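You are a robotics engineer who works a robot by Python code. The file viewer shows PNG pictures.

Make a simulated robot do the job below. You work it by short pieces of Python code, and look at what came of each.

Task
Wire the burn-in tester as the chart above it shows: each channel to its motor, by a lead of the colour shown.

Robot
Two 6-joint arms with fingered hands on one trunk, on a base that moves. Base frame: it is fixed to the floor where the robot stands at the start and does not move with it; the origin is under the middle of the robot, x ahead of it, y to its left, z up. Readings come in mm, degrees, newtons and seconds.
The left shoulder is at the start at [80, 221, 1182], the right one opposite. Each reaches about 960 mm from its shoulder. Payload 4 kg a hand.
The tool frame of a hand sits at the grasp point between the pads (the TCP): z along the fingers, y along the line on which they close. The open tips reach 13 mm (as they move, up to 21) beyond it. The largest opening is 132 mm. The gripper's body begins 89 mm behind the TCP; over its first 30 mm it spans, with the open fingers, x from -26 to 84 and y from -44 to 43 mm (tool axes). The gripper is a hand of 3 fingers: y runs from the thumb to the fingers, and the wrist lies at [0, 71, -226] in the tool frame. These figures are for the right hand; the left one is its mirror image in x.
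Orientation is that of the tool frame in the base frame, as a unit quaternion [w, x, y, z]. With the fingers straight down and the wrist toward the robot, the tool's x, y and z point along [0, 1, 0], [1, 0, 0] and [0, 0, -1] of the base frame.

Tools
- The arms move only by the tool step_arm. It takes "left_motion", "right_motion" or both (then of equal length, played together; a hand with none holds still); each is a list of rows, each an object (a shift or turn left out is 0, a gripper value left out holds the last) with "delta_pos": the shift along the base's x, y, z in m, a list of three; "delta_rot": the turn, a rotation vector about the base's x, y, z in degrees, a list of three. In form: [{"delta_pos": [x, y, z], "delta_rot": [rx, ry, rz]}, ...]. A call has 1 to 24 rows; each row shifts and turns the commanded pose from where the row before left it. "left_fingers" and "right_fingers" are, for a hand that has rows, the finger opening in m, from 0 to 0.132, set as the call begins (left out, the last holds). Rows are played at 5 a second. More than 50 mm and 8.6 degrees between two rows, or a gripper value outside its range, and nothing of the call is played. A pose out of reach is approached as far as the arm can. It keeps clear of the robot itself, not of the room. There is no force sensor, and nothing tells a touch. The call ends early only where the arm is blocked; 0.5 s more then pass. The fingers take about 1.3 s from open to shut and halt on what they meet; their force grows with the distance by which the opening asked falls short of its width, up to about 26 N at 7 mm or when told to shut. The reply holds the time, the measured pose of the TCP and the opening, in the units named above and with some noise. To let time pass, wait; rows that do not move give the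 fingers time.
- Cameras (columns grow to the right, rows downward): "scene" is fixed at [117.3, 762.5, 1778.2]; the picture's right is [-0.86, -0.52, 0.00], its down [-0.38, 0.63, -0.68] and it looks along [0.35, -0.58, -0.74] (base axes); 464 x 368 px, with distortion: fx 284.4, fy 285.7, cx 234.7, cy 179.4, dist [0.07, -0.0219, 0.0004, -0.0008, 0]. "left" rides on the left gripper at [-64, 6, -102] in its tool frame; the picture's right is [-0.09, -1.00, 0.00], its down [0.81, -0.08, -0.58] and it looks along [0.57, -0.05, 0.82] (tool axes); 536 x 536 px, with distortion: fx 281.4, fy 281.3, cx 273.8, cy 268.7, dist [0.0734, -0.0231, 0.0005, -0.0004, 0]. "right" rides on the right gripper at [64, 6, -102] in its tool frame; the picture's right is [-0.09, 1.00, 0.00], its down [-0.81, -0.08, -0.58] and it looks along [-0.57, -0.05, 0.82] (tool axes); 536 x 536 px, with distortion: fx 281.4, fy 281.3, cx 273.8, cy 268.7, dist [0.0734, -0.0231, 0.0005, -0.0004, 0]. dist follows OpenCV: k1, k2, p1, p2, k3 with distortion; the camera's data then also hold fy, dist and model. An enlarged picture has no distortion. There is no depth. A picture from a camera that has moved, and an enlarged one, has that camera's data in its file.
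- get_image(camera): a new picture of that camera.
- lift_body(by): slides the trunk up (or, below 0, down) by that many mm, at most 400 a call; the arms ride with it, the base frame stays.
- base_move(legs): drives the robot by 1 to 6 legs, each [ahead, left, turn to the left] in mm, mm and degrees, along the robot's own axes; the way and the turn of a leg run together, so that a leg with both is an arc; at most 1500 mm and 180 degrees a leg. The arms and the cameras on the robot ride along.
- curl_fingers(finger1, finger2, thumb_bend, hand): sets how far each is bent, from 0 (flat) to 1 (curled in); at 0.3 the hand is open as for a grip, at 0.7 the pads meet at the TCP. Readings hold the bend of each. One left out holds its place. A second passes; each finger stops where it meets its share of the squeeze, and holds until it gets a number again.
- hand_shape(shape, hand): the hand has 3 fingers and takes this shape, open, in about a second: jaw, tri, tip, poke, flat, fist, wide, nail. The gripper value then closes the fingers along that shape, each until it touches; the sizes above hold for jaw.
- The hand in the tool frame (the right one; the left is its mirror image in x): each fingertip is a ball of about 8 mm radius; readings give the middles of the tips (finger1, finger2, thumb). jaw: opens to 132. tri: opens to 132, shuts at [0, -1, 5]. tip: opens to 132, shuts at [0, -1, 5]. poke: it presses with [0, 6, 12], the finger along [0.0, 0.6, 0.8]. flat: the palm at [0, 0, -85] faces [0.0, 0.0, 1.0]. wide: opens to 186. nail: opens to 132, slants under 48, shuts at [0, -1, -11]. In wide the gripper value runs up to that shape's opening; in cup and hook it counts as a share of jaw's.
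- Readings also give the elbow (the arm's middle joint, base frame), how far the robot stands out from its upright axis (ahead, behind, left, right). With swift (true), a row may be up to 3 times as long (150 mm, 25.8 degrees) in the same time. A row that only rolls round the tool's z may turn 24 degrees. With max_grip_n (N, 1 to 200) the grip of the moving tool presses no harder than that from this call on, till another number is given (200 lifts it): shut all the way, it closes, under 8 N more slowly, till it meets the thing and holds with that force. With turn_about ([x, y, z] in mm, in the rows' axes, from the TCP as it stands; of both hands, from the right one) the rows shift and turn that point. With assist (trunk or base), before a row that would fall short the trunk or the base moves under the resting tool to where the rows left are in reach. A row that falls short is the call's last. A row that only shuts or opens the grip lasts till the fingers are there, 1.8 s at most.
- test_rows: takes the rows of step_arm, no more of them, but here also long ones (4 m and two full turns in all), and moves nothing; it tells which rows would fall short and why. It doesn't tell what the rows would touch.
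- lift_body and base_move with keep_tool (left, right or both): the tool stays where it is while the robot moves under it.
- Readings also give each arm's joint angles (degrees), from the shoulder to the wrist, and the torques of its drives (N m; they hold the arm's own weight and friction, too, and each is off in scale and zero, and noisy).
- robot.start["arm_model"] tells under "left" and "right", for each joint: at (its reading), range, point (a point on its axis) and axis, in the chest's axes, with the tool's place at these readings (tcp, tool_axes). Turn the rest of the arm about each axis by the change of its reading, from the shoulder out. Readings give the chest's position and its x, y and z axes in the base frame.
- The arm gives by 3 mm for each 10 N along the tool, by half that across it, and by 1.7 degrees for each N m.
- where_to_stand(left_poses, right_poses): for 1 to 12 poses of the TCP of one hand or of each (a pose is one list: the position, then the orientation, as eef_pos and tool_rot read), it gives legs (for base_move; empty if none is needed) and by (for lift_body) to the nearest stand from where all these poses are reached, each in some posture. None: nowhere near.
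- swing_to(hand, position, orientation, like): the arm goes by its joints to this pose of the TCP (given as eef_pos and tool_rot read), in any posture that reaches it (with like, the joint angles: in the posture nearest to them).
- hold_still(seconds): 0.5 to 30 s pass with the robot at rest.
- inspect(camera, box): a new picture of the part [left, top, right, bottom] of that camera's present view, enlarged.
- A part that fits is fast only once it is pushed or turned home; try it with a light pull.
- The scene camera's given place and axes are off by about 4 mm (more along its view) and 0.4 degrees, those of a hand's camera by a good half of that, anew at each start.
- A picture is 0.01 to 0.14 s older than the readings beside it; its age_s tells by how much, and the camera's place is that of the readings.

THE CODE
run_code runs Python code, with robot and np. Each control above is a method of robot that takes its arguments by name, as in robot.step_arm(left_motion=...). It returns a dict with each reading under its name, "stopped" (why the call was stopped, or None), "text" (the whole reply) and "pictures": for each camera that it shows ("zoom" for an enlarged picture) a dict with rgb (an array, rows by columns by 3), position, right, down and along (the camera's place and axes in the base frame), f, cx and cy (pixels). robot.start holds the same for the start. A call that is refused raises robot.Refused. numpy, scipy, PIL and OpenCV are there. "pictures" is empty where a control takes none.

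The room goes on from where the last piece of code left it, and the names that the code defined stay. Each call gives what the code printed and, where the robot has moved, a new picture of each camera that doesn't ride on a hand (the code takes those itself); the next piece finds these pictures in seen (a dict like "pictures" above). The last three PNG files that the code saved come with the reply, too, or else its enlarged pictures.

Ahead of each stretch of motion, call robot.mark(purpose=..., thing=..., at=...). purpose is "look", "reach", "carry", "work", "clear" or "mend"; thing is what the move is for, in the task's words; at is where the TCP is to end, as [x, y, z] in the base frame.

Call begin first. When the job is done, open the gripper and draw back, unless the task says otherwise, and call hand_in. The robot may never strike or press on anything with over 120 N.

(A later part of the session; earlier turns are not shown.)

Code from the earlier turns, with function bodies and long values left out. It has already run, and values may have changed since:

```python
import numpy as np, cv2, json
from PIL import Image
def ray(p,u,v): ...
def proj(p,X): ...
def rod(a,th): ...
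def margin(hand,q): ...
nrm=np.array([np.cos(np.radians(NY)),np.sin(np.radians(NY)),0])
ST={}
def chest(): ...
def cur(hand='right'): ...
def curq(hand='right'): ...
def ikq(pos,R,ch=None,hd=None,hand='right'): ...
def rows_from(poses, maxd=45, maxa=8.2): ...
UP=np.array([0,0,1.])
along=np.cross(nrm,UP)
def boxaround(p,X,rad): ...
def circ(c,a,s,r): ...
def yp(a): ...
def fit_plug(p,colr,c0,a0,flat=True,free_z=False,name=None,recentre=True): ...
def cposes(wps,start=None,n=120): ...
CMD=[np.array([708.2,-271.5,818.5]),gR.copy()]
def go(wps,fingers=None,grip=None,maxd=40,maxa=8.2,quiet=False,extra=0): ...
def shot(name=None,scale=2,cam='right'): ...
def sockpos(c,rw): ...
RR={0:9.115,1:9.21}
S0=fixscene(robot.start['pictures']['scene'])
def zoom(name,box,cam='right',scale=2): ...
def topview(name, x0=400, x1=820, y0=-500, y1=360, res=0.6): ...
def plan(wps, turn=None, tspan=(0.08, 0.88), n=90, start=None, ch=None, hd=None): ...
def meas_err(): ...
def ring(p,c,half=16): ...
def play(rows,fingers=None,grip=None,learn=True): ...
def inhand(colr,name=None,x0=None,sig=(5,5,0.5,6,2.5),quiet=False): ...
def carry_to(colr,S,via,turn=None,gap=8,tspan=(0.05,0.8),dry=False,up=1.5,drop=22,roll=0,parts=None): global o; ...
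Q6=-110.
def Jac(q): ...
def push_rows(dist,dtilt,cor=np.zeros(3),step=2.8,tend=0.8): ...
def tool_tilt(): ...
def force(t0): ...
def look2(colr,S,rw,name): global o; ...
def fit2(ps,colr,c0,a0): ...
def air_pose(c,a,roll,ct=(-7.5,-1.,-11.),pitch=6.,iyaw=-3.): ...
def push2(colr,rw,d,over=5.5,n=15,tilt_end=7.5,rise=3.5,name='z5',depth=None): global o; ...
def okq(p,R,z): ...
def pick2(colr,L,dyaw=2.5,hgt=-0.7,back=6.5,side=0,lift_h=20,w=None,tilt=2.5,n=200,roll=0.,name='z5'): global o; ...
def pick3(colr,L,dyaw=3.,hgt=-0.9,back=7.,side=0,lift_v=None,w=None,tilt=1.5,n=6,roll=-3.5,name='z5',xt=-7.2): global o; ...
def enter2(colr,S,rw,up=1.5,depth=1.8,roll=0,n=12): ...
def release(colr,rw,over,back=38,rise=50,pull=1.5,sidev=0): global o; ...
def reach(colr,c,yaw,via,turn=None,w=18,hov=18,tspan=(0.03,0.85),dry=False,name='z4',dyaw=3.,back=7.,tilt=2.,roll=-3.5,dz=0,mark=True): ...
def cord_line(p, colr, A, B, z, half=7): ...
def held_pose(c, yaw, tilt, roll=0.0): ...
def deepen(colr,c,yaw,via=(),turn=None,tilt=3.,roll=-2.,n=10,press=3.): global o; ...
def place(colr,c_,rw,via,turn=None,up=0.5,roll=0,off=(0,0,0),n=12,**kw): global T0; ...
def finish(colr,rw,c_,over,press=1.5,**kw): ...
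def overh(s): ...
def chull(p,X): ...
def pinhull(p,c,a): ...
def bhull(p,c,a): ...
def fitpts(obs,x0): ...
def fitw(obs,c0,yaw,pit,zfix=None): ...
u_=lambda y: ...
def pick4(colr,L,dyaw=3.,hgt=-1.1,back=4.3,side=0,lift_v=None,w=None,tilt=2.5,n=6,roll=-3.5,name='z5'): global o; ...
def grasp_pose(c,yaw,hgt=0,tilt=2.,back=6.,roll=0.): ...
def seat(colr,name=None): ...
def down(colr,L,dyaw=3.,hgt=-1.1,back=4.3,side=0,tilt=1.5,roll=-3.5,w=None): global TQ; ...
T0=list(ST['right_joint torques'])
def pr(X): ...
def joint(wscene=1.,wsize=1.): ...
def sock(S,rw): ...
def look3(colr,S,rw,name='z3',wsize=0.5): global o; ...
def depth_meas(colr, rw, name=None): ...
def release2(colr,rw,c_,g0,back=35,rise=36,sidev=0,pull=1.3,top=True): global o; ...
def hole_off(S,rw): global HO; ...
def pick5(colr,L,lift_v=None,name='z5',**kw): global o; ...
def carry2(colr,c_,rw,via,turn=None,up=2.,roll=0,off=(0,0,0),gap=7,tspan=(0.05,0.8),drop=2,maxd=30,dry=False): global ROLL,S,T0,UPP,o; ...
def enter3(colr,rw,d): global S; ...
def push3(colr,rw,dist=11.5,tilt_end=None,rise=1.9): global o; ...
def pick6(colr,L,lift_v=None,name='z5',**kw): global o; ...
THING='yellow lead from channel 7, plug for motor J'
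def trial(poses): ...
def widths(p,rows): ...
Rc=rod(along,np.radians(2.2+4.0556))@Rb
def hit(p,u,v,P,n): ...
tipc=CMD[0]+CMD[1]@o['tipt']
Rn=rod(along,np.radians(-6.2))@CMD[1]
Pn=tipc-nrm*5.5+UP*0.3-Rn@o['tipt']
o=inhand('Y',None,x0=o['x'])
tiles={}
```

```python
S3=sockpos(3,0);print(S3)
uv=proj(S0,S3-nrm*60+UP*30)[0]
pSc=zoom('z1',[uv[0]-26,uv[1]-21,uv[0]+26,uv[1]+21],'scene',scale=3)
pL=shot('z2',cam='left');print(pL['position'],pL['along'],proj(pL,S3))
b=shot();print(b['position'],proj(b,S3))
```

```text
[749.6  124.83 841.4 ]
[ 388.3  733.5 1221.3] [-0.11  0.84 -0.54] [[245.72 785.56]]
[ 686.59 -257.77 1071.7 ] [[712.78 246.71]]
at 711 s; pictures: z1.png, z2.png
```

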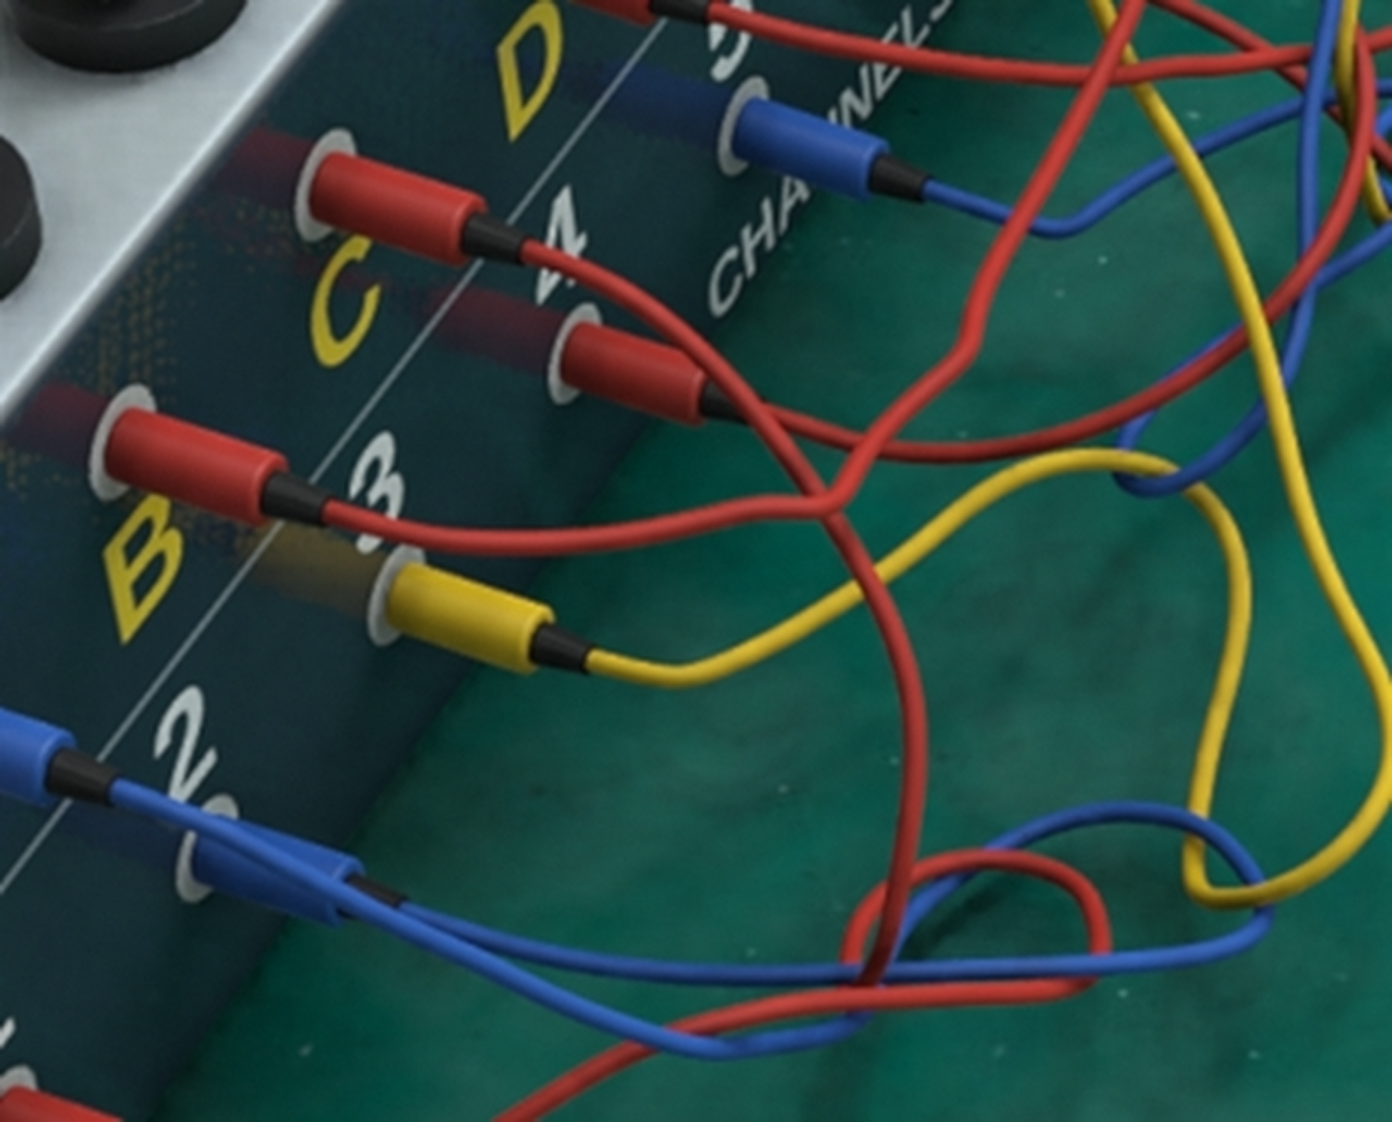

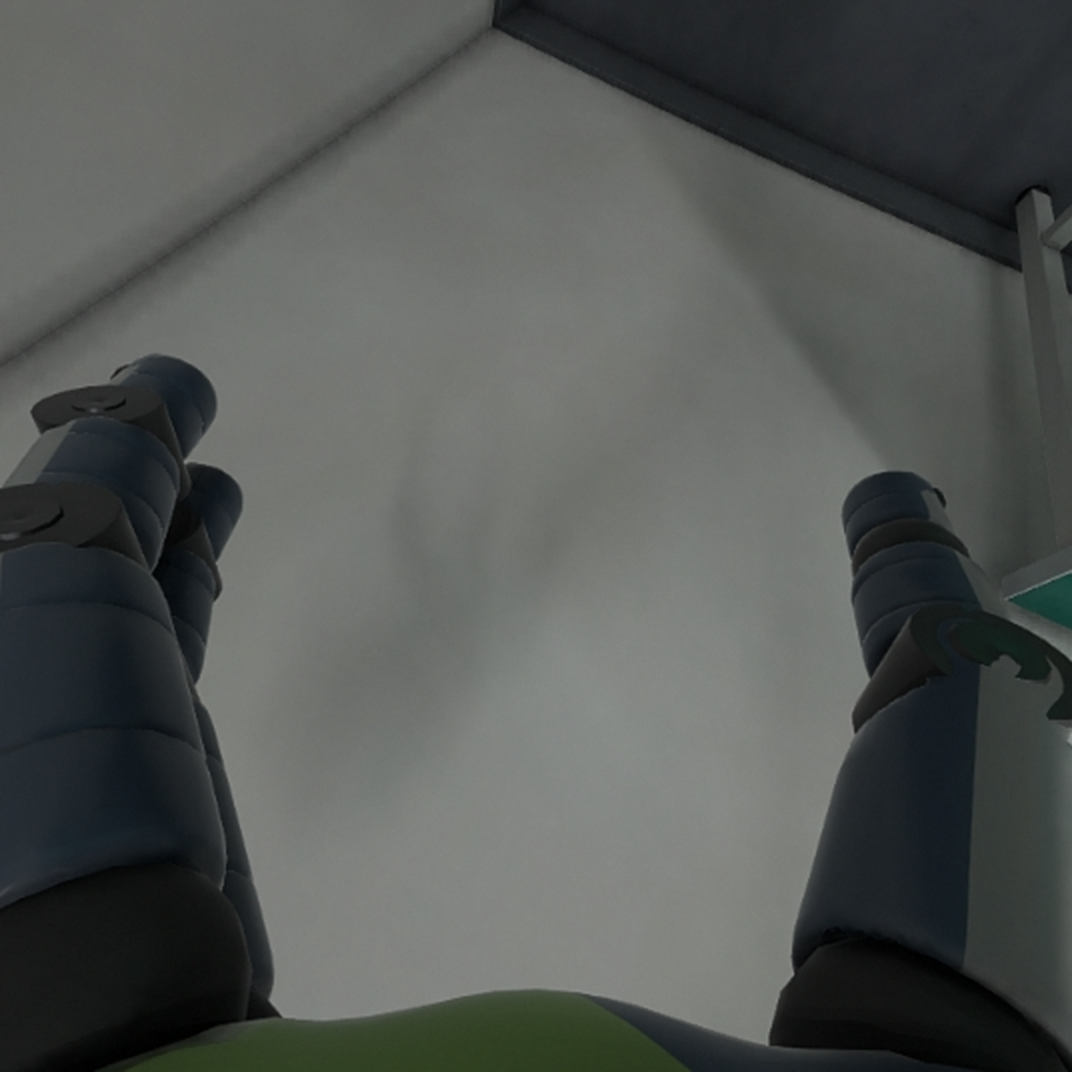

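```python
ch,hd=chest()
def thumb_pose(tip,dyaw,lean=0.,roll=0.,tl=(0,-75,4)):
    # hand straight down, turned by dyaw from the plugging attitude; then leaned (fingers toward the panel) and rolled (fingers toward the right)
    R=np.stack([-nrm,-along,-UP],1);R=rod(UP,np.radians(dyaw))@R
    R=rod(nrm,np.radians(-roll))@rod(along,np.radians(lean))@R
    return tip-R@np.array(tl,float),R
print(np.linalg.det(np.stack([-nrm,-along,-UP],1)))
tipF=S3-nrm*33-along*9+UP*6
for dy in (45,60,75,90):
    for ln in (0,8):
        P_,R_=thumb_pose(tipF,dy,ln,8);q=ikq(P_,R_,ch,hd)
        P2,R2=thumb_pose(tipF+UP*140-along*15-nrm*10,dy,ln,8);q2=ikq(P2,R2,ch,hd)
        print(dy,ln,P_,R_[:,2],None if q is None else (q.round(0),round(margin('right',q))),None if q2 is None else (q2.round(0),round(margin('right',q2))))
print(Q6)
```

```text
0.9999999999999999
45 0 [656.11 174.98 843.98] [ 0.02 -0.14 -0.99] (array([-32.,  37.,  25., -48., -74., -73.]), 23) (array([-34.,  26.,  68., -46., -98., -95.]), 17)
45 8 [656.21 173.95 836.63] [ 0.16 -0.12 -0.98] (array([-35.,  31.,  31., -54., -75., -67.]), 29) (array([-36.,  22.,  72., -51., -95., -90.]), 20)
60 0 [646.33 158.16 846.14] [ 0.02 -0.14 -0.99] (array([-32.,  24.,  48., -47., -72., -92.]), 43) (array([ -34.,   19.,   79.,  -44.,  -92., -110.]), 23)
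60 8 [646.58 156.92 837.15] [ 0.16 -0.12 -0.98] (array([-34.,  20.,  49., -55., -69., -84.]), 46) (array([ -36.,   15.,   81.,  -50.,  -87., -104.]), 28)
75 0 [641.28 139.41 848.66] [ 0.02 -0.14 -0.99] (array([ -30.,   16.,   60.,  -44.,  -64., -110.]), 51) (array([ -32.,   13.,   88.,  -39.,  -84., -125.]), 31)
75 8 [641.61 138.04 838.64] [ 0.16 -0.12 -0.98] (array([ -32.,   13.,   61.,  -53.,  -61., -101.]), 54) (array([ -35.,   10.,   89.,  -46.,  -79., -119.]), 36)
90 0 [641.29 120.02 851.36] [ 0.02 -0.14 -0.99] (array([ -27.,   11.,   69.,  -36.,  -56., -129.]), 43) (array([ -29.,    9.,   94.,  -31.,  -78., -141.]), 31)
90 8 [641.65 118.6  840.99] [ 0.16 -0.12 -0.98] (array([ -29.,    7.,   69.,  -47.,  -51., -119.]), 53) (array([ -32.,    5.,   96.,  -38.,  -71., -136.]), 36)
-110.0
at 711 s; pictures: none, as the robot has not moved
```

```python
THING="yellow lead's plug in channel 3"
Ph,Rh=thumb_pose(S3-nrm*45-along*26+UP*145,75,4,8)
ps=plan([(690,-170,992),(650,-10,1000),(Ph,Rh)],turn=75,tspan=(0.1,0.95))
rows=rows_from([tuple(CMD)]+ps,40,8.2);print(len(rows),robot.test_rows(right_motion=rows)['text'])
th=np.array([p_+R_@np.array([0,-83,4]) for p_,R_ in ps]);print(((S3-th)@nrm).min(),th[:,2].min(),Ph)
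cum=CMD[0]+1000*np.cumsum([r['delta_pos'] for r in rows],0);print(cum.round(0))
```

```text
plan: turn 70, margin 17 jump 1, most lean 9, end off 0.0, clearance 28, lowest 967 [ -34.   11.   88.  -43.  -82. -122.]
12 every row is in reach
right fingertips at the last pose, as now bent (base frame): [[604.0, 147.0, 994.0], [607.0, 171.0, 990.0], [642.0, 155.0, 998.0]]
37.29141696381198 961.1532572992767 [627.12 153.96 982.65]
[[ 720. -224.  977.]
 [ 701. -193.  988.]
 [ 686. -159.  993.]
 [ 675. -124.  996.]
 [ 666.  -90.  998.]
 [ 659.  -57.  999.]
 [ 653.  -25. 1000.]
 [ 647.    7. 1000.]
 [ 641.   43.  998.]
 [ 636.   80.  994.]
 [ 631.  117.  989.]
 [ 627.  154.  983.]]
at 711 s; pictures: scene
```

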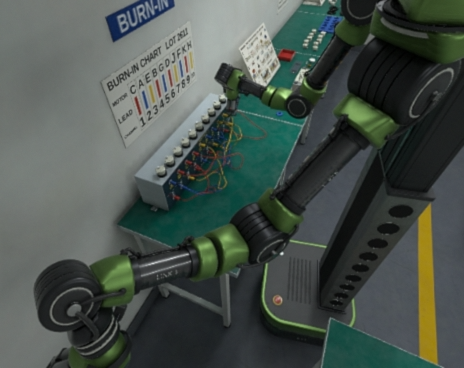

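```python
robot.mark(purpose='reach',thing=THING,at=Ph.tolist())
play(rows[:7],132)
V1=shot('v1');V1z={}
for c_ in (3,4,5,6,7):
    uv=proj(V1,sockpos(c_,0)-nrm*15)[0];print(c_,uv)
    if 30<uv[0]<506 and 30<uv[1]<506: V1z[c_]=zoom(None,[uv[0]-44,uv[1]-44,uv[0]+44,uv[1]+44] if 44<uv.min() and uv.max()<492 else boxaround(V1,sockpos(c_,0)-nrm*15,28))
play(rows[7:]);print(CMD[0],meas_err(),curq().round(0),ST['right_fingertips'])
V2=shot('v2');V2z=zoom('z5',boxaround(V2,S3-nrm*15,32))
```

```text
3 [313.99 317.13]
4 [274.83 287.17]
5 [231.3  253.97]
6 [181.79 216.35]
7 [124.14 172.66]
[627.12 153.96 982.65] [-2.82  0.97  0.82] [ -34.   11.   90.  -43.  -82. -122.] [[12.0, 74.5, 4.7], [-11.1, 74.1, 5.0], [-0.3, -75.2, 4.8]]
at 715 s; pictures: scene, v1.png, v2.png, z5.png
```

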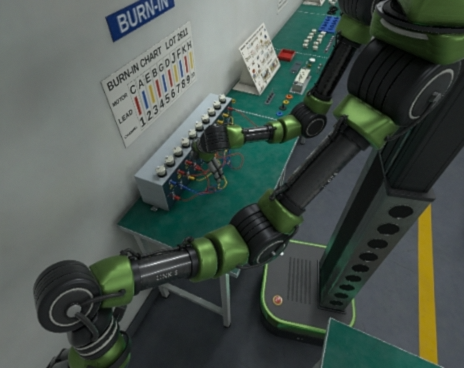

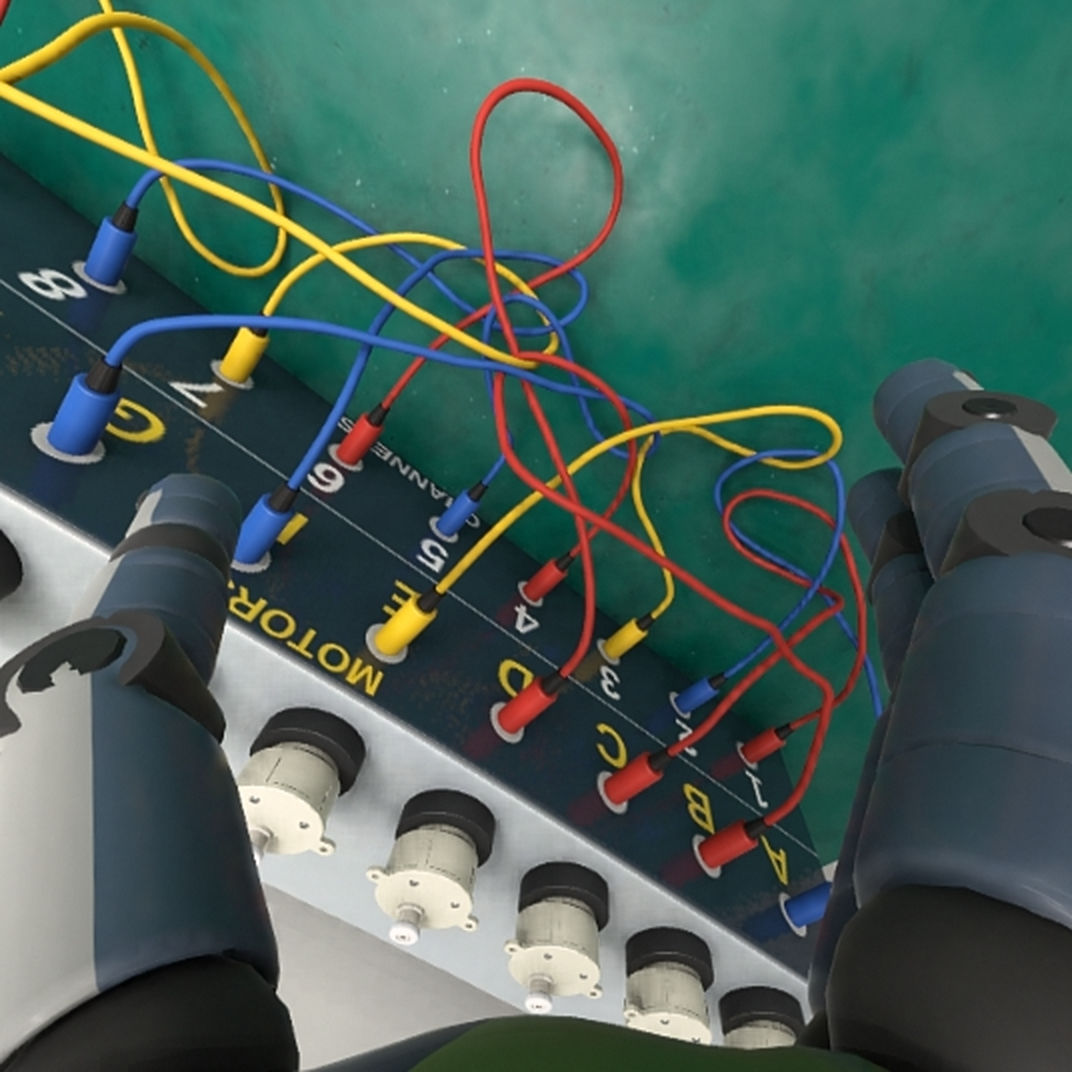

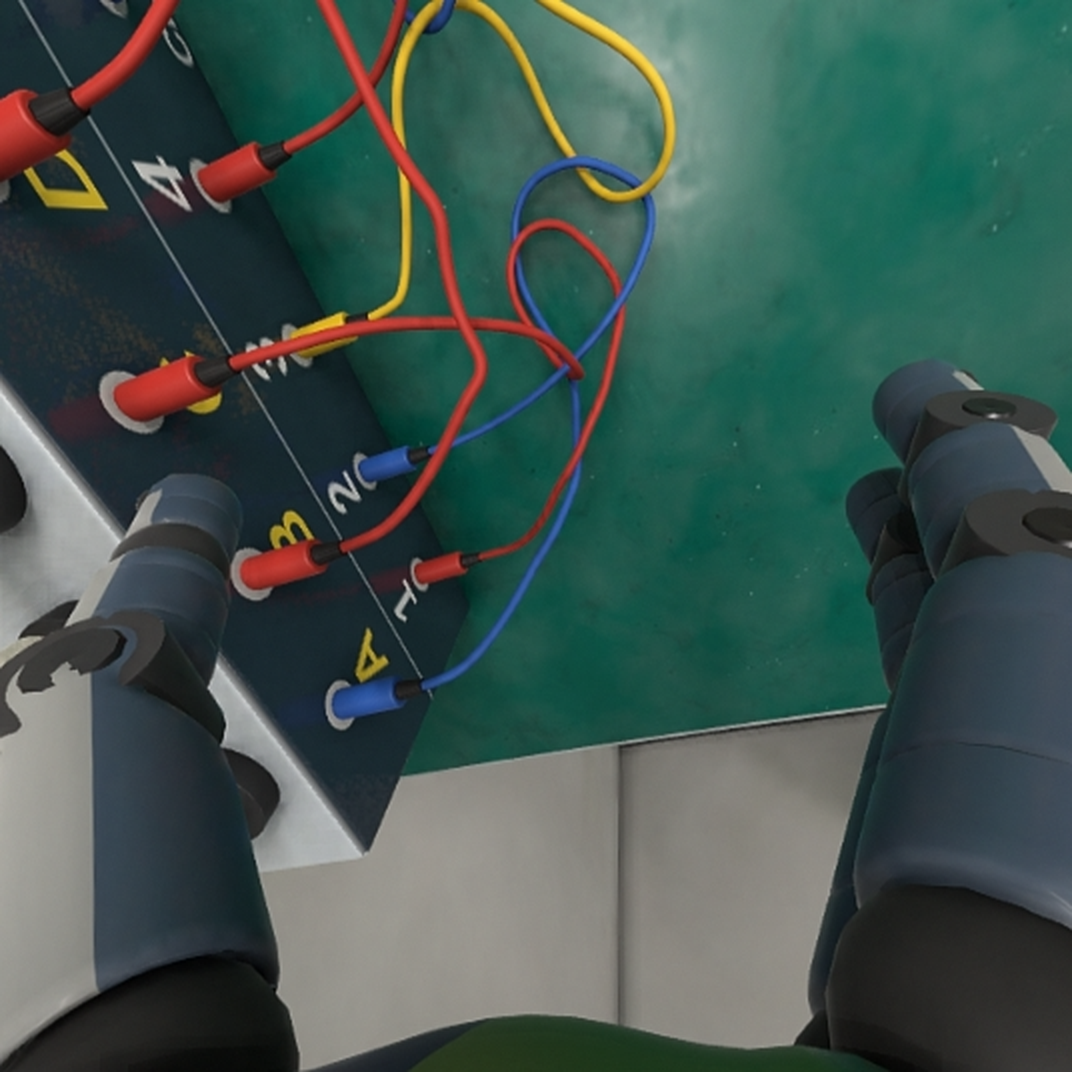

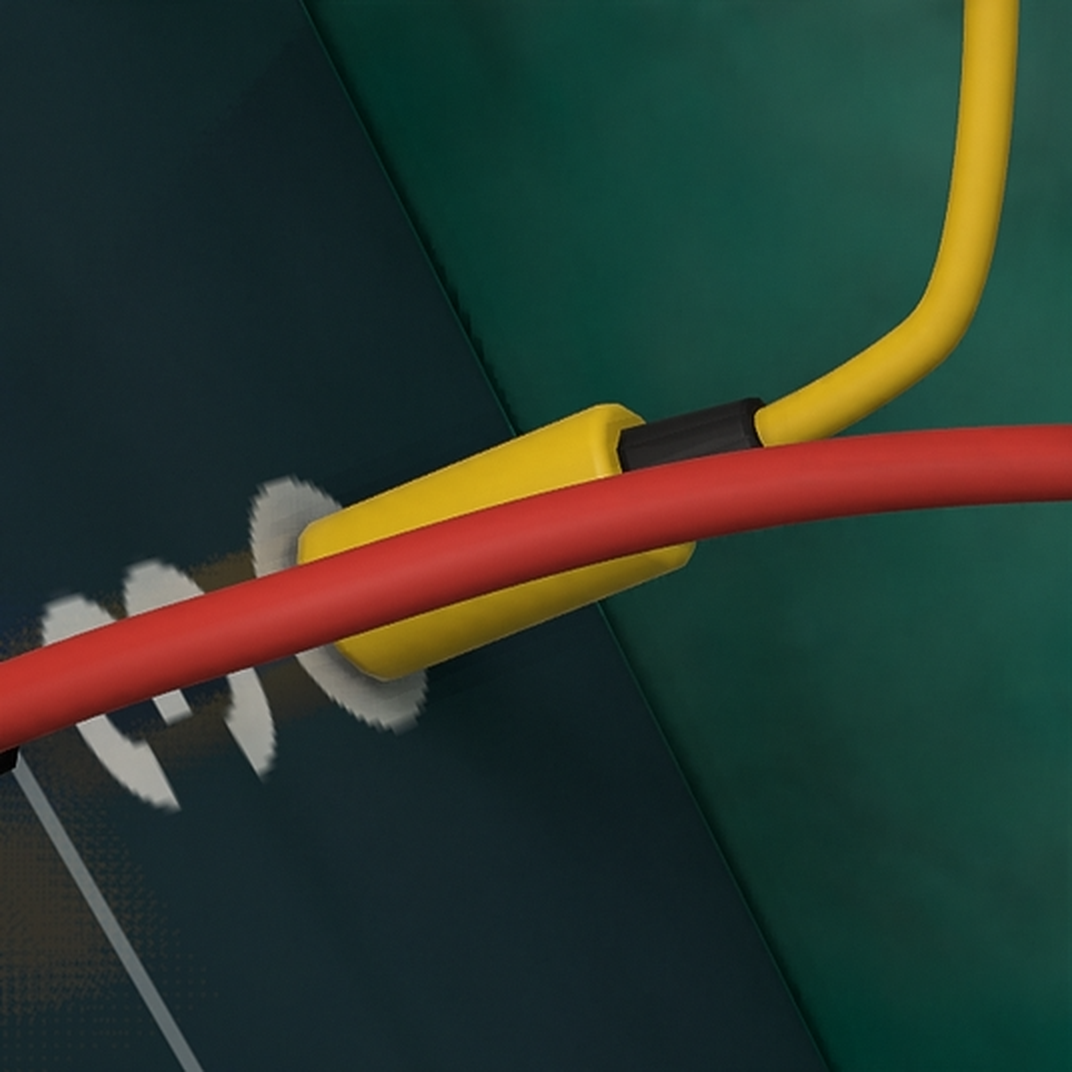

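```python
def tile(p,Sx,res=0.1,refit=True):
    r_=ring(p,Sx) if refit else None
    C_=Sx if r_ is None else r_[0]
    v=p['position']-C_;v-=nrm*(v@nrm);v/=np.linalg.norm(v);e=np.cross(v,nrm)   # plane through the axis, facing the camera
    gs=np.arange(-13,13,res);gt=np.arange(-12,42,res)
    X=C_[None,None,:]+gs[None,:,None]*e-gt[:,None,None]*nrm
    w=proj(p,X.reshape(-1,3)).reshape(len(gt),len(gs),2).astype(np.float32)
    im=cv2.remap(p['rgb'],w[...,0],w[...,1],cv2.INTER_CUBIC)
    for t in (0,26,36):
        y=int(round((t+12)/res));im[y,:40]=(255,0,255);im[y,-40:]=(255,0,255)
    print(None if r_ is None else ((r_[0]-Sx).round(1),round(r_[1],2),r_[2]))
    return im
V2zs={c_:zoom(None,boxaround(V2,sockpos(c_,0)-nrm*15,34)) for c_ in (1,2,3,4)}
top_=[tile(V1z[c_],sockpos(c_,0)) for c_ in (3,4,5,6,7)]
bot_=[tile(V2zs[c_],sockpos(c_,0)) for c_ in (1,2,3,4)]+[top_[0]*0]
Image.fromarray(np.vstack([np.hstack(top_),np.hstack(bot_)])).save('chk0.png')
```

```text
(array([ 0.3, -2. ,  4.6]), np.float64(9.34), 340)
(array([ 0.2, -1.3,  4.7]), np.float64(9.13), 471)
(array([ 0.1, -0.6,  4.6]), np.float64(9.18), 465)
(array([-0. ,  0.3,  4.6]), np.float64(9.19), 457)
(array([-0.2,  1.6,  4.7]), np.float64(9.21), 371)
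(array([ 0.1, -1.1,  3.4]), np.float64(9.28), 465)
(array([ 0.1, -0.8,  3.1]), np.float64(9.24), 477)
(array([-0. ,  0.4,  3.1]), np.float64(8.68), 200)
(array([-0.1,  0.8,  2.8]), np.float64(9.05), 451)
at 715 s; pictures: chk0.png
```

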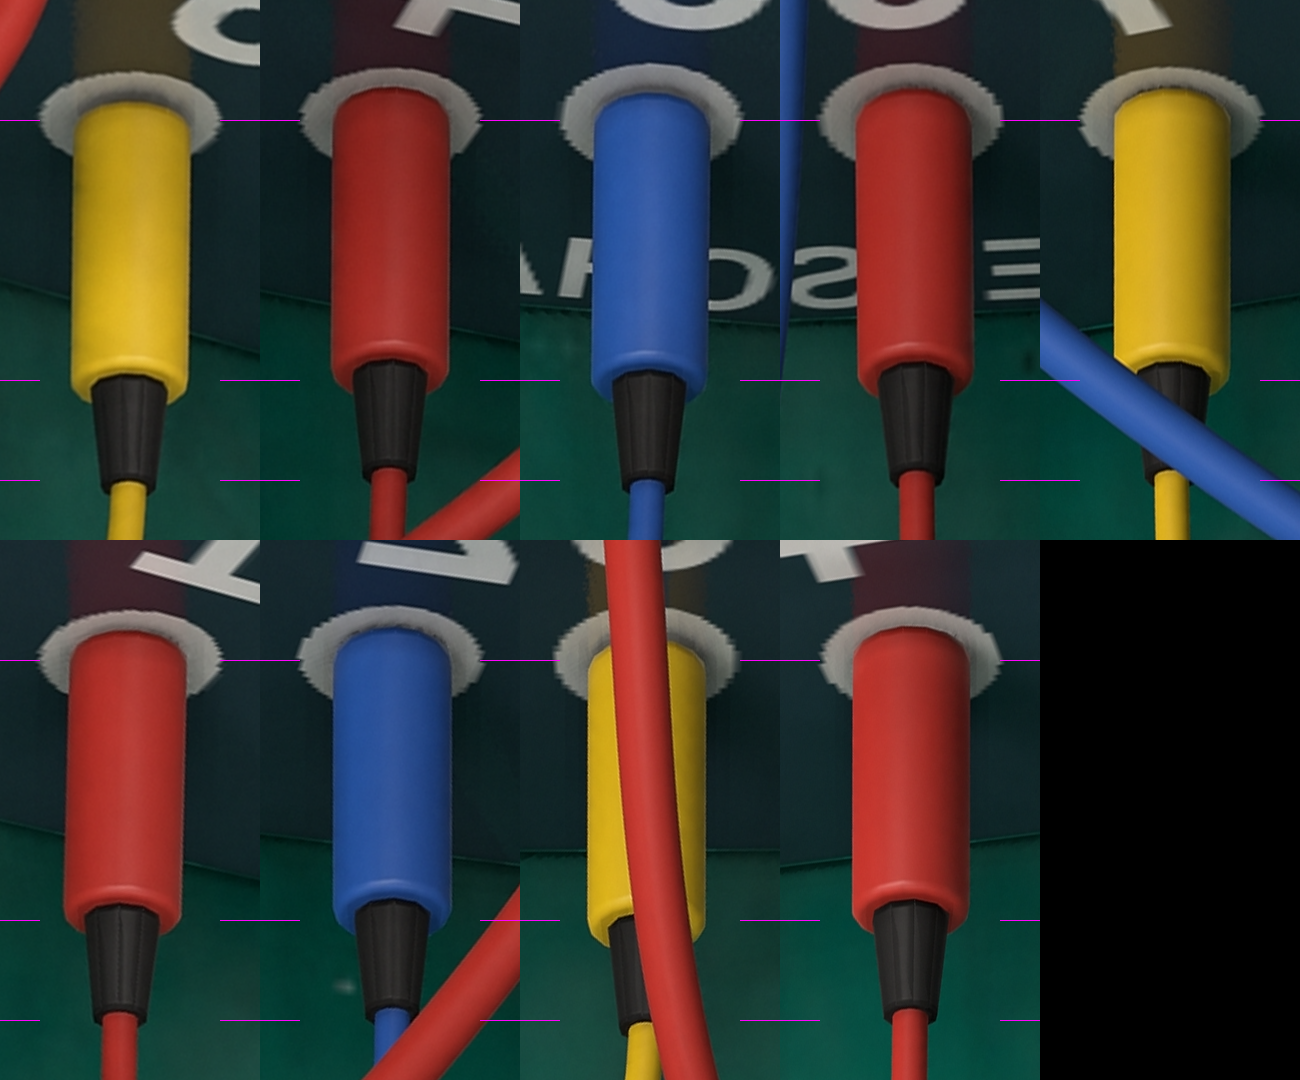

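```python
def dens(pl,n=8):
    pl=np.array(pl,float);d=np.r_[0,np.cumsum(np.linalg.norm(np.diff(pl,axis=0),axis=1))];t=np.linspace(0,d[-1],int(d[-1]/n)+2)
    return np.c_[np.interp(t,d,pl[:,0]),np.interp(t,d,pl[:,1])]
def tri2(r1,r2):
    (o1,d1),(o2,d2)=r1,r2;A=np.c_[d1,-d2];t=np.linalg.lstsq(A,o2-o1,rcond=None)[0];a,b_=o1+d1*t[0],o2+d2*t[1];return (a+b_)/2,np.linalg.norm(a-b_)
def curve3(pa,la,pb,lb,sa=2.,sb=2.):
    RB=[ray(pb,*(q/sb)) for q in dens(lb,2)];out=[]
    for q in la:
        ra=ray(pa,*(np.array(q)/sa));c=[tri2(ra,r) for r in RB];i=int(np.argmin([x[1] for x in c]));out.append(np.r_[c[i][0],c[i][1]])
    return np.array(out)
def loc(X,S_=None):
    S_=S3 if S_ is None else S_;D=np.atleast_2d(X)[:,:3]-S_;return np.c_[-D@nrm,D@along,D[:,2]].round(0)   # out of the panel, to the right, up
Bv2=[(345,547),(385,528),(420,490),(445,440),(470,395),(480,365),(462,320),(447,270),(438,210),(400,155),(365,90),(325,0)]
Bv1=[(765,822),(798,795),(820,745),(828,695),(800,665),(780,635),(700,585),(620,535),(540,490),(505,450),(497,380)]
Cv2=[(232,365),(300,342),(370,326),(430,321),(500,326),(545,337),(578,372)]
Cv1=[(675,750),(710,720),(750,680),(790,643),(825,618),(842,603)]
Bs=[(330,513),(420,538),(520,545),(620,535),(720,513),(790,505),(835,503),(870,445),(920,390),(968,348),(985,280),(1040,180),(1100,75),(1135,0)]
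Cs=[(525,250),(600,280),(680,335),(750,410),(815,490),(865,570),(900,650),(915,750),(905,870),(875,975)]
for nm,a,b_,c in (('B',Bv2,Bv1,Bs),('C',Cv2,Cv1,Cs)):
    X1=curve3(V2,a,V1,b_);X2=curve3(V2,a,pSc,c,sb=3.);print(nm);print(np.c_[loc(X1),X1[:,3].round(1),loc(X2),X2[:,3].round(1)])
    globals()['X'+nm]=X1
```

```text
B
[[  36.   -61.    96.     0.2   36.   -61.    94.     2.3]
 [  51.   -59.    94.     0.3   50.   -59.    92.     0.1]
 [  67.   -50.    92.     0.3   66.   -51.    89.     0.1]
 [  82.   -38.    93.     0.3   80.   -39.    87.     0.1]
 [  25.   -63.  -116.     0.    93.   -29.    86.     0. ]
 [  78.   -31.    15.     0.    98.   -22.    83.     0.1]
 [  98.    -9.    84.     0.    94.   -10.    70.     0.1]
 [ 102.     3.    94.     0.    97.     4.    76.     0. ]
 [ 105.    16.    91.     0.1  102.    17.    79.     0. ]
 [  98.    31.    79.     0.    92.    35.    60.     0.1]
 [  95.    46.    77.     0.    91.    49.    66.     0. ]
 [  96.    60.    86.     0.    92.    66.    70.     0. ]]
C
[[ 36.    1.   97.    1.9  35.    1.   95.    2.7]
 [ 55.    0.   92.    0.3  54.    0.   91.    0.1]
 [ 72.   -2.   84.    0.2  71.   -2.   82.    0.1]
 [ 86.   -7.   75.    0.4  86.   -7.   73.    0. ]
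 [103.  -16.   62.    0.  103.  -16.   63.    0. ]
 [113.  -25.   50.    0.4 113.  -25.   49.    0. ]
 [117.  -44.   27.    0.1 121.  -38.   58.    0. ]]
at 715 s; pictures: none, as the robot has not moved
```

```python
S3c=S3+np.array([2.0,-0.3,0.5])
P1_,R1_=thumb_pose(S3c-nrm*43-along*28+UP*85,75,2,8)
P2_,R2_=thumb_pose(S3c-nrm*40-along*19+UP*26,75,2,8)
rows=rows_from(cposes([(P1_,R1_),(P2_,R2_)],start=tuple(CMD)),22,8);print(len(rows),robot.test_rows(right_motion=rows)['text'][:40])
robot.mark(purpose='reach',thing=THING,at=thumb_pose(S3c-nrm*37-along*10.5+UP*2,75,2,8)[0].tolist())
play(rows+[{'delta_pos':[0,0,0]}]);print(CMD[0],meas_err(),curq().round(0),ST['right_fingertips'])
V3=shot('v1');V3z=zoom('z5',boxaround(V3,S3-nrm*22+UP*8-along*5,42))
uv=proj(S0,S3-nrm*60+UP*40)[0];zoom('z1',[uv[0]-30,uv[1]-24,uv[0]+30,uv[1]+24],'scene',scale=2);
```

```text
6 every row is in reach
right fingertips a
[634.97 147.74 866.65] [-1.72  1.4  -0.18] [ -32.   14.   66.  -45.  -68. -110.] [[12.0, 74.5, 4.7], [-11.1, 74.1, 5.0], [-0.3, -75.2, 4.8]]
at 717 s; pictures: scene, v1.png, z5.png, z1.png
```

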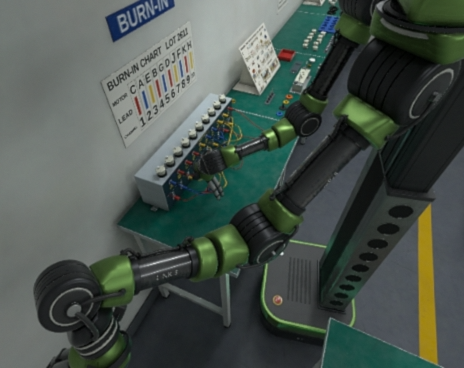

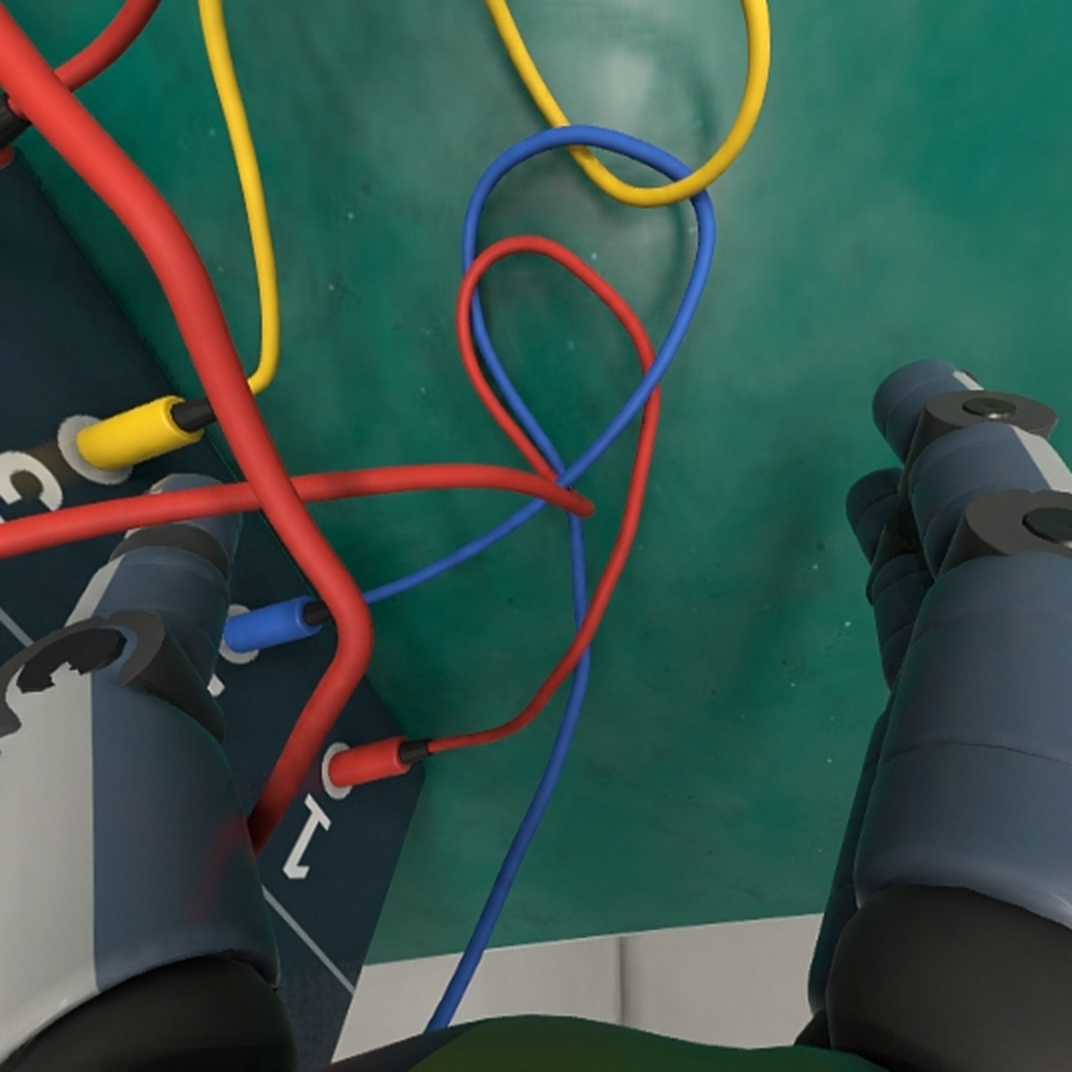

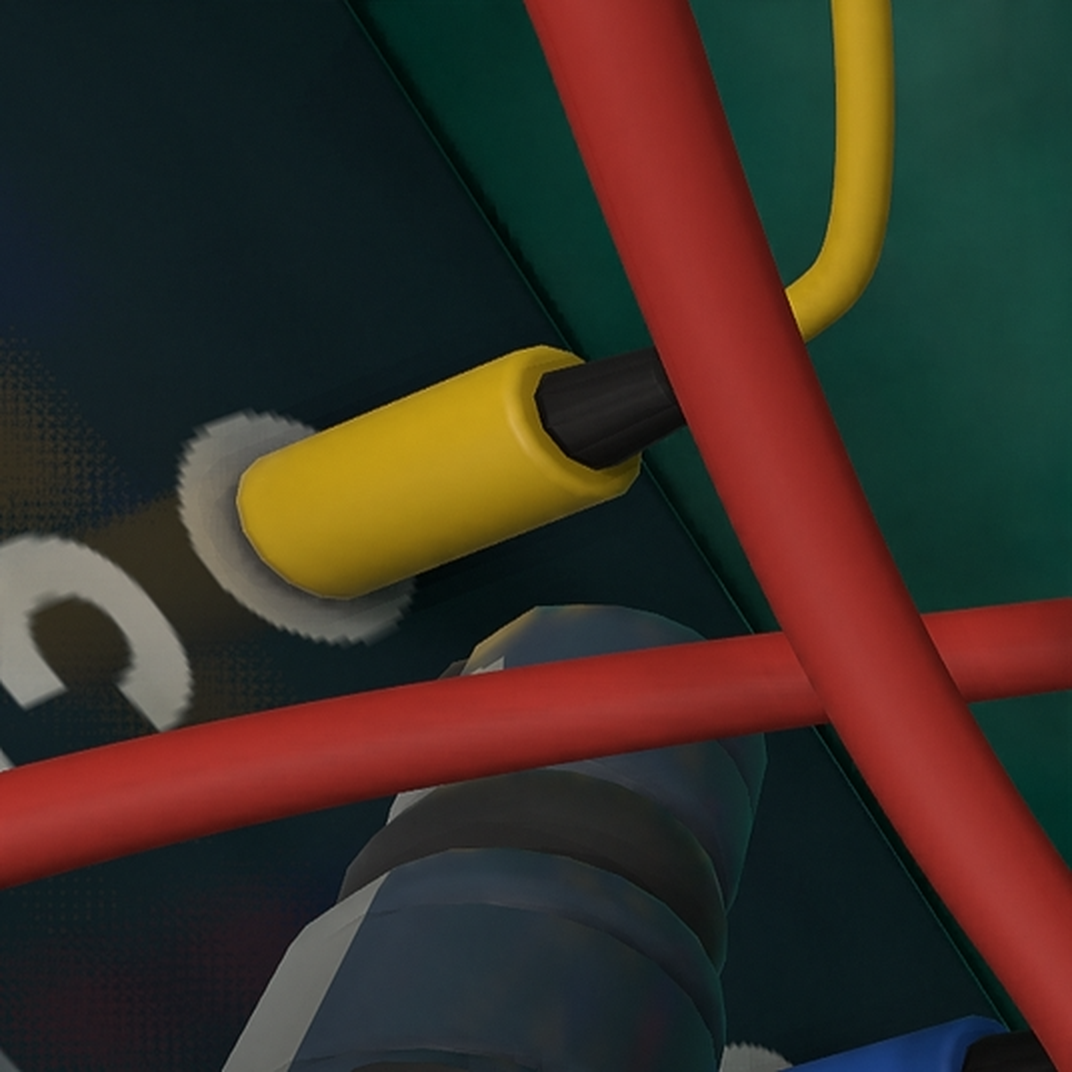

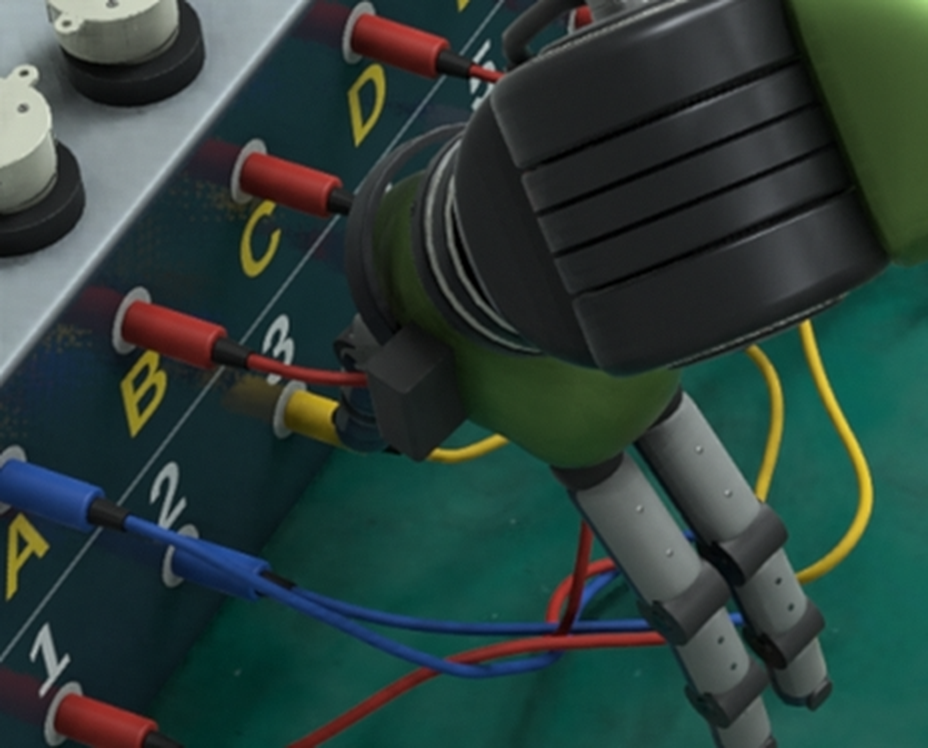

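```python
r_=ring(V3z,S3);Xs=V3z['position']+(r_[0]-V3z['position'])*RR[0]/r_[1];print('ring',r_[0]-S3,r_[1],RR,r_[2],'by size',Xs-S3,loc(Xs))
f3=fit_plug(V3z,'Y',Xs-nrm*14.5,nrm,flat=False,name=None,recentre=False);print(f3,yp(f3['a']),(f3['c']-S3)@np.c_[-nrm,along,UP])
# two-view ring centres
rA=ring(V1z[3],S3)[0];rB=r_[0]
print('tri',tri2((V1z[3]['position'],(rA-V1z[3]['position'])/np.linalg.norm(rA-V1z[3]['position'])),(V3z['position'],(rB-V3z['position'])/np.linalg.norm(rB-V3z['position']))))
def drawth(p,name,extra=()):
    im=cv2.resize(p['rgb'],None,fx=2,fy=2,interpolation=cv2.INTER_CUBIC)
    t=CMD[0]+CMD[1]@np.array(ST['right_fingertips'][2]);v=t-p['position'];v/=np.linalg.norm(v);e1=np.cross(v,UP);e1/=np.linalg.norm(e1);e2=np.cross(v,e1)
    a=np.linspace(0,2*np.pi,60)
    for X,col in [(t+8*(np.cos(a)[:,None]*e1+np.sin(a)[:,None]*e2),(0,255,255))]+[(x,(255,0,255)) for x in extra]:
        cv2.polylines(im,[((proj(p,X)+0.5)*2).astype(np.int32)],True,col,1,cv2.LINE_AA)
    Image.fromarray(im).save(name+'.png')
drawth(V3z,'z2',[circ(Xs,nrm,0,RR[0]),circ(Xs-nrm*27.5,nrm,0,5.9)])
print('thumb',(CMD[0]+CMD[1]@np.array(ST['right_fingertips'][2])-Xs)@np.c_[-nrm,along,UP])
```

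```text
ring [ 0.12 -0.92  2.19] 9.095130139627507 {0: 9.235, 1: 9.33} 404 by size [ 2.19 -0.57  0.15] [[-2.  1.  0.]]
{'c': array([735.1 , 121.98, 844.36]), 'a': array([ 0.99,  0.14, -0.04]), 'inl': np.float64(0.8025751072961373), 'rms': np.float64(0.08810564107859017), 'n': 187} (np.float64(8.342479742460746), np.float64(-2.317923160774967)) [14.75  0.91  2.96]
tri (array([750.97, 124.36, 843.02]), np.float64(1.1074090679496078))
thumb [ 39.86 -19.42  25.53]
at 717 s; pictures: z2.png
```

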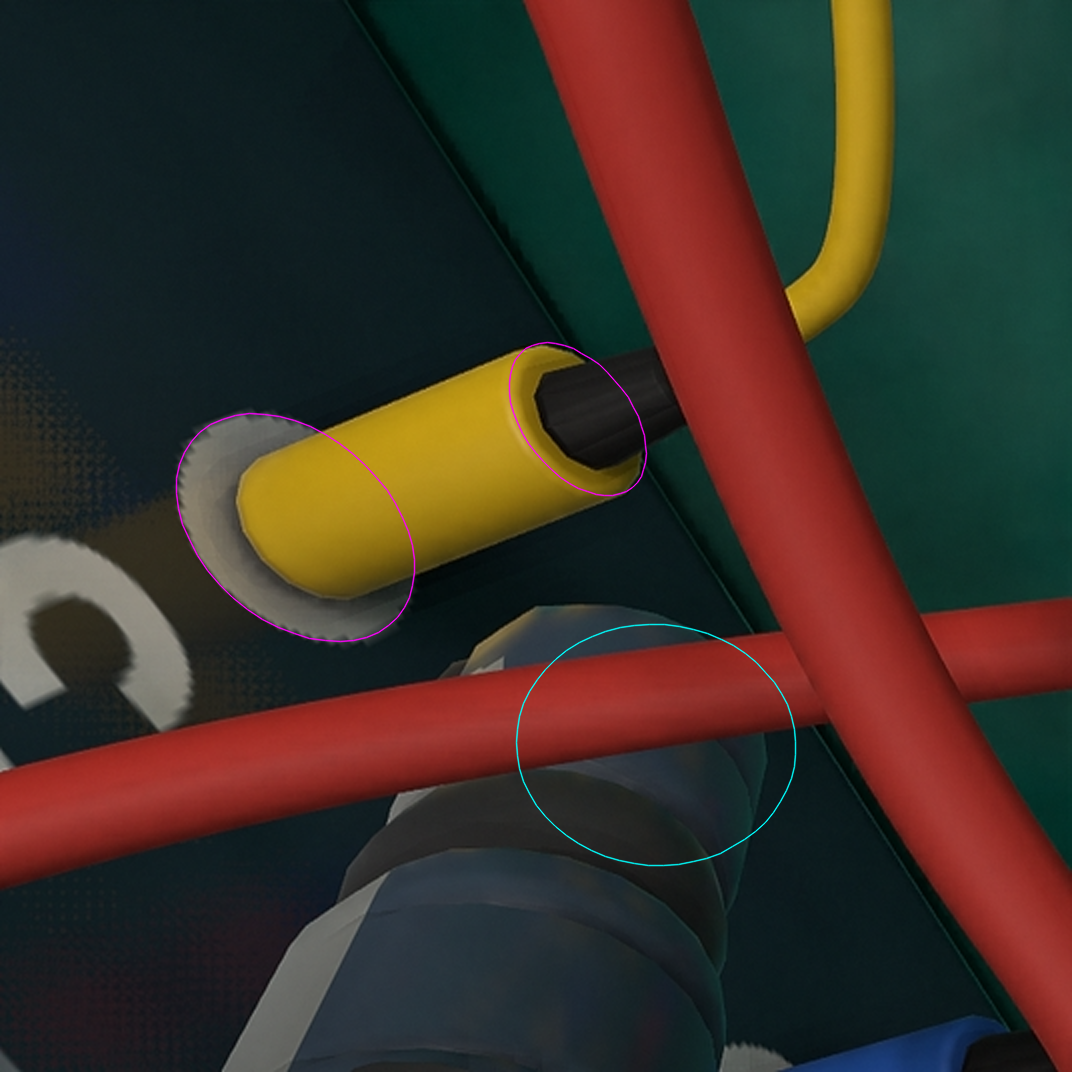

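```python
S3c=S3+np.array([1.5,-0.6,1.0]);TL=(0,-77.5,4.8)
def thp(S_,out,lat,up,dy=75,ln=2,rl=8): return thumb_pose(S_-nrm*out+along*lat+UP*up,dy,ln,rl,tl=TL)
go([thp(S3c,39,-13.5,10),thp(S3c,38,-12,1.5),thp(S3c,36,-11.4,1)],maxd=9,extra=1)
T0=list(ST['right_joint torques'])
V4=shot();V4z=zoom('z5',boxaround(V4,S3-nrm*22-along*3,36))
r_=ring(V4z,S3c);print(r_ and (r_[0]-S3c,r_[1],r_[2]),ST['right_fingertips'])
```

```text
t 717.7 cmd [636.92 140.84 842.77] meas-cmd [-3.22  2.56  0.13] [-0.35 -0.18  0.02] w 131.6
(array([ 0.26, -1.94, -0.91]), np.float64(9.199019723137193), 311) [[12.0, 74.5, 4.7], [-11.1, 74.1, 5.0], [-0.3, -75.2, 4.8]]
at 718 s; pictures: scene, z5.png
```

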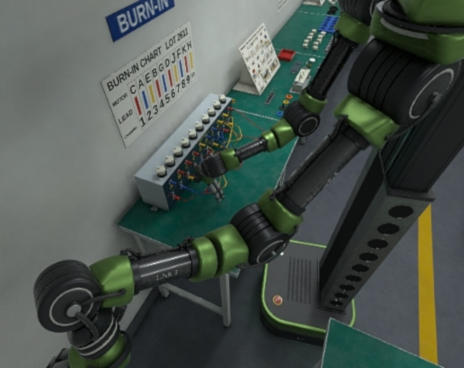

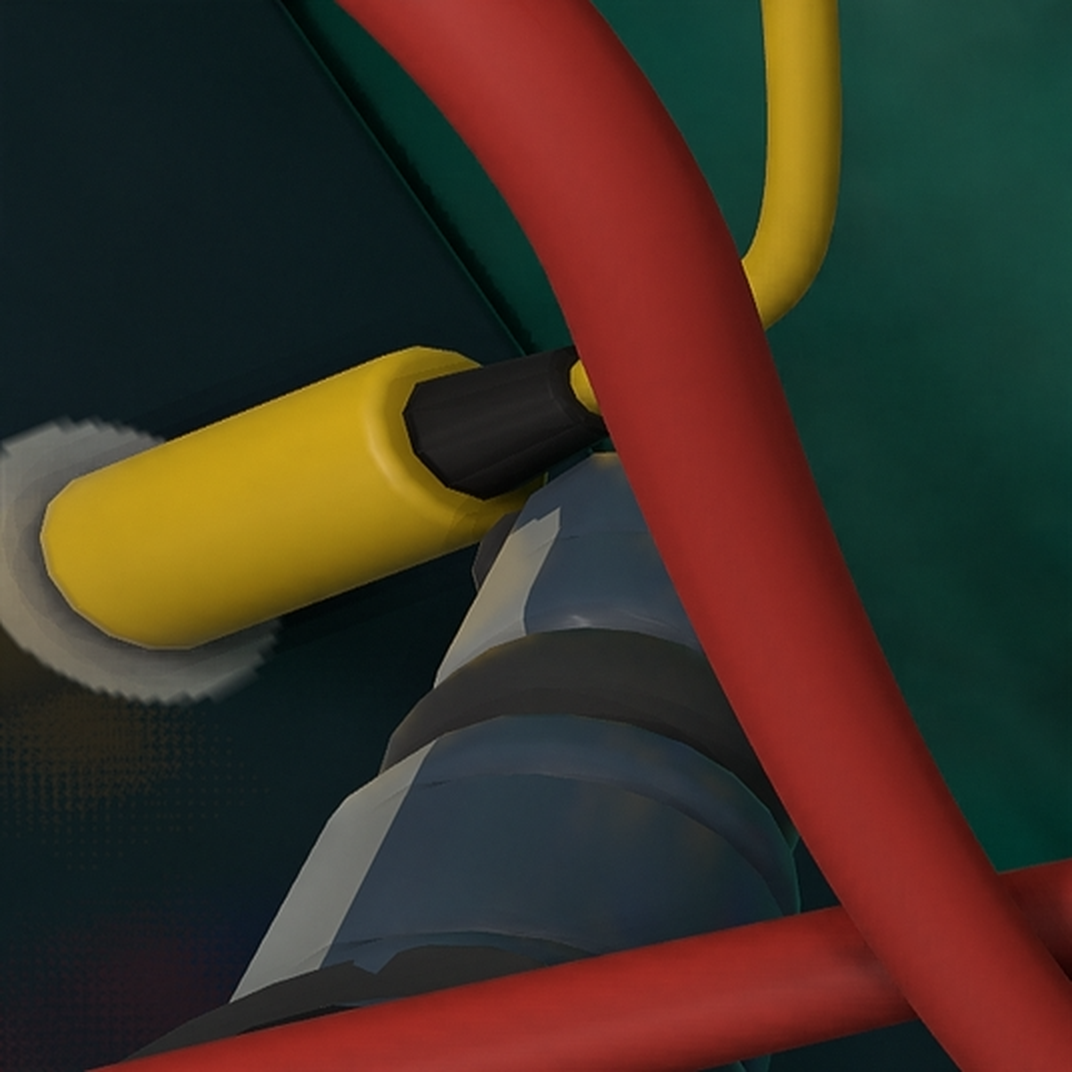

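```python
S3c=S3c+np.array([0.5,-1.9,-0.9])
robot.mark(purpose='work',thing=THING,at=thp(S3c,27,-10.6,0.5)[0].tolist())
go([thp(S3c,35.5,-10.6,0.5),thp(S3c,27.5,-10.4,0.5)],maxd=2.8,extra=1)
force(T0);print(ST['right_fingertips'],ST['right_bend'])
V5=shot();V5z=zoom('z5',boxaround(V5,S3-nrm*17-along*3,36))
Image.fromarray(np.hstack([tile(V3z,S3c),tile(V5z,S3c)])).save('chk0.png')
```

```text
t 719.4 cmd [645.98 139.08 841.37] meas-cmd [-3.38  0.42  0.33] [-0.34 -0.19 -0.14] w 131.8
force fwd 8.7 along -0.4 up -1.3, moment about left 0.99
[[12.0, 74.5, 4.7], [-11.1, 74.1, 5.0], [0.5, -71.9, 6.4]] [0.3, 0.3, 0.27]
(array([-0.2,  1.8,  0.5]), np.float64(9.11), 387)
(array([-0.2,  1.6,  2.8]), np.float64(9.13), 421)
at 719 s; pictures: scene, z5.png, chk0.png
```

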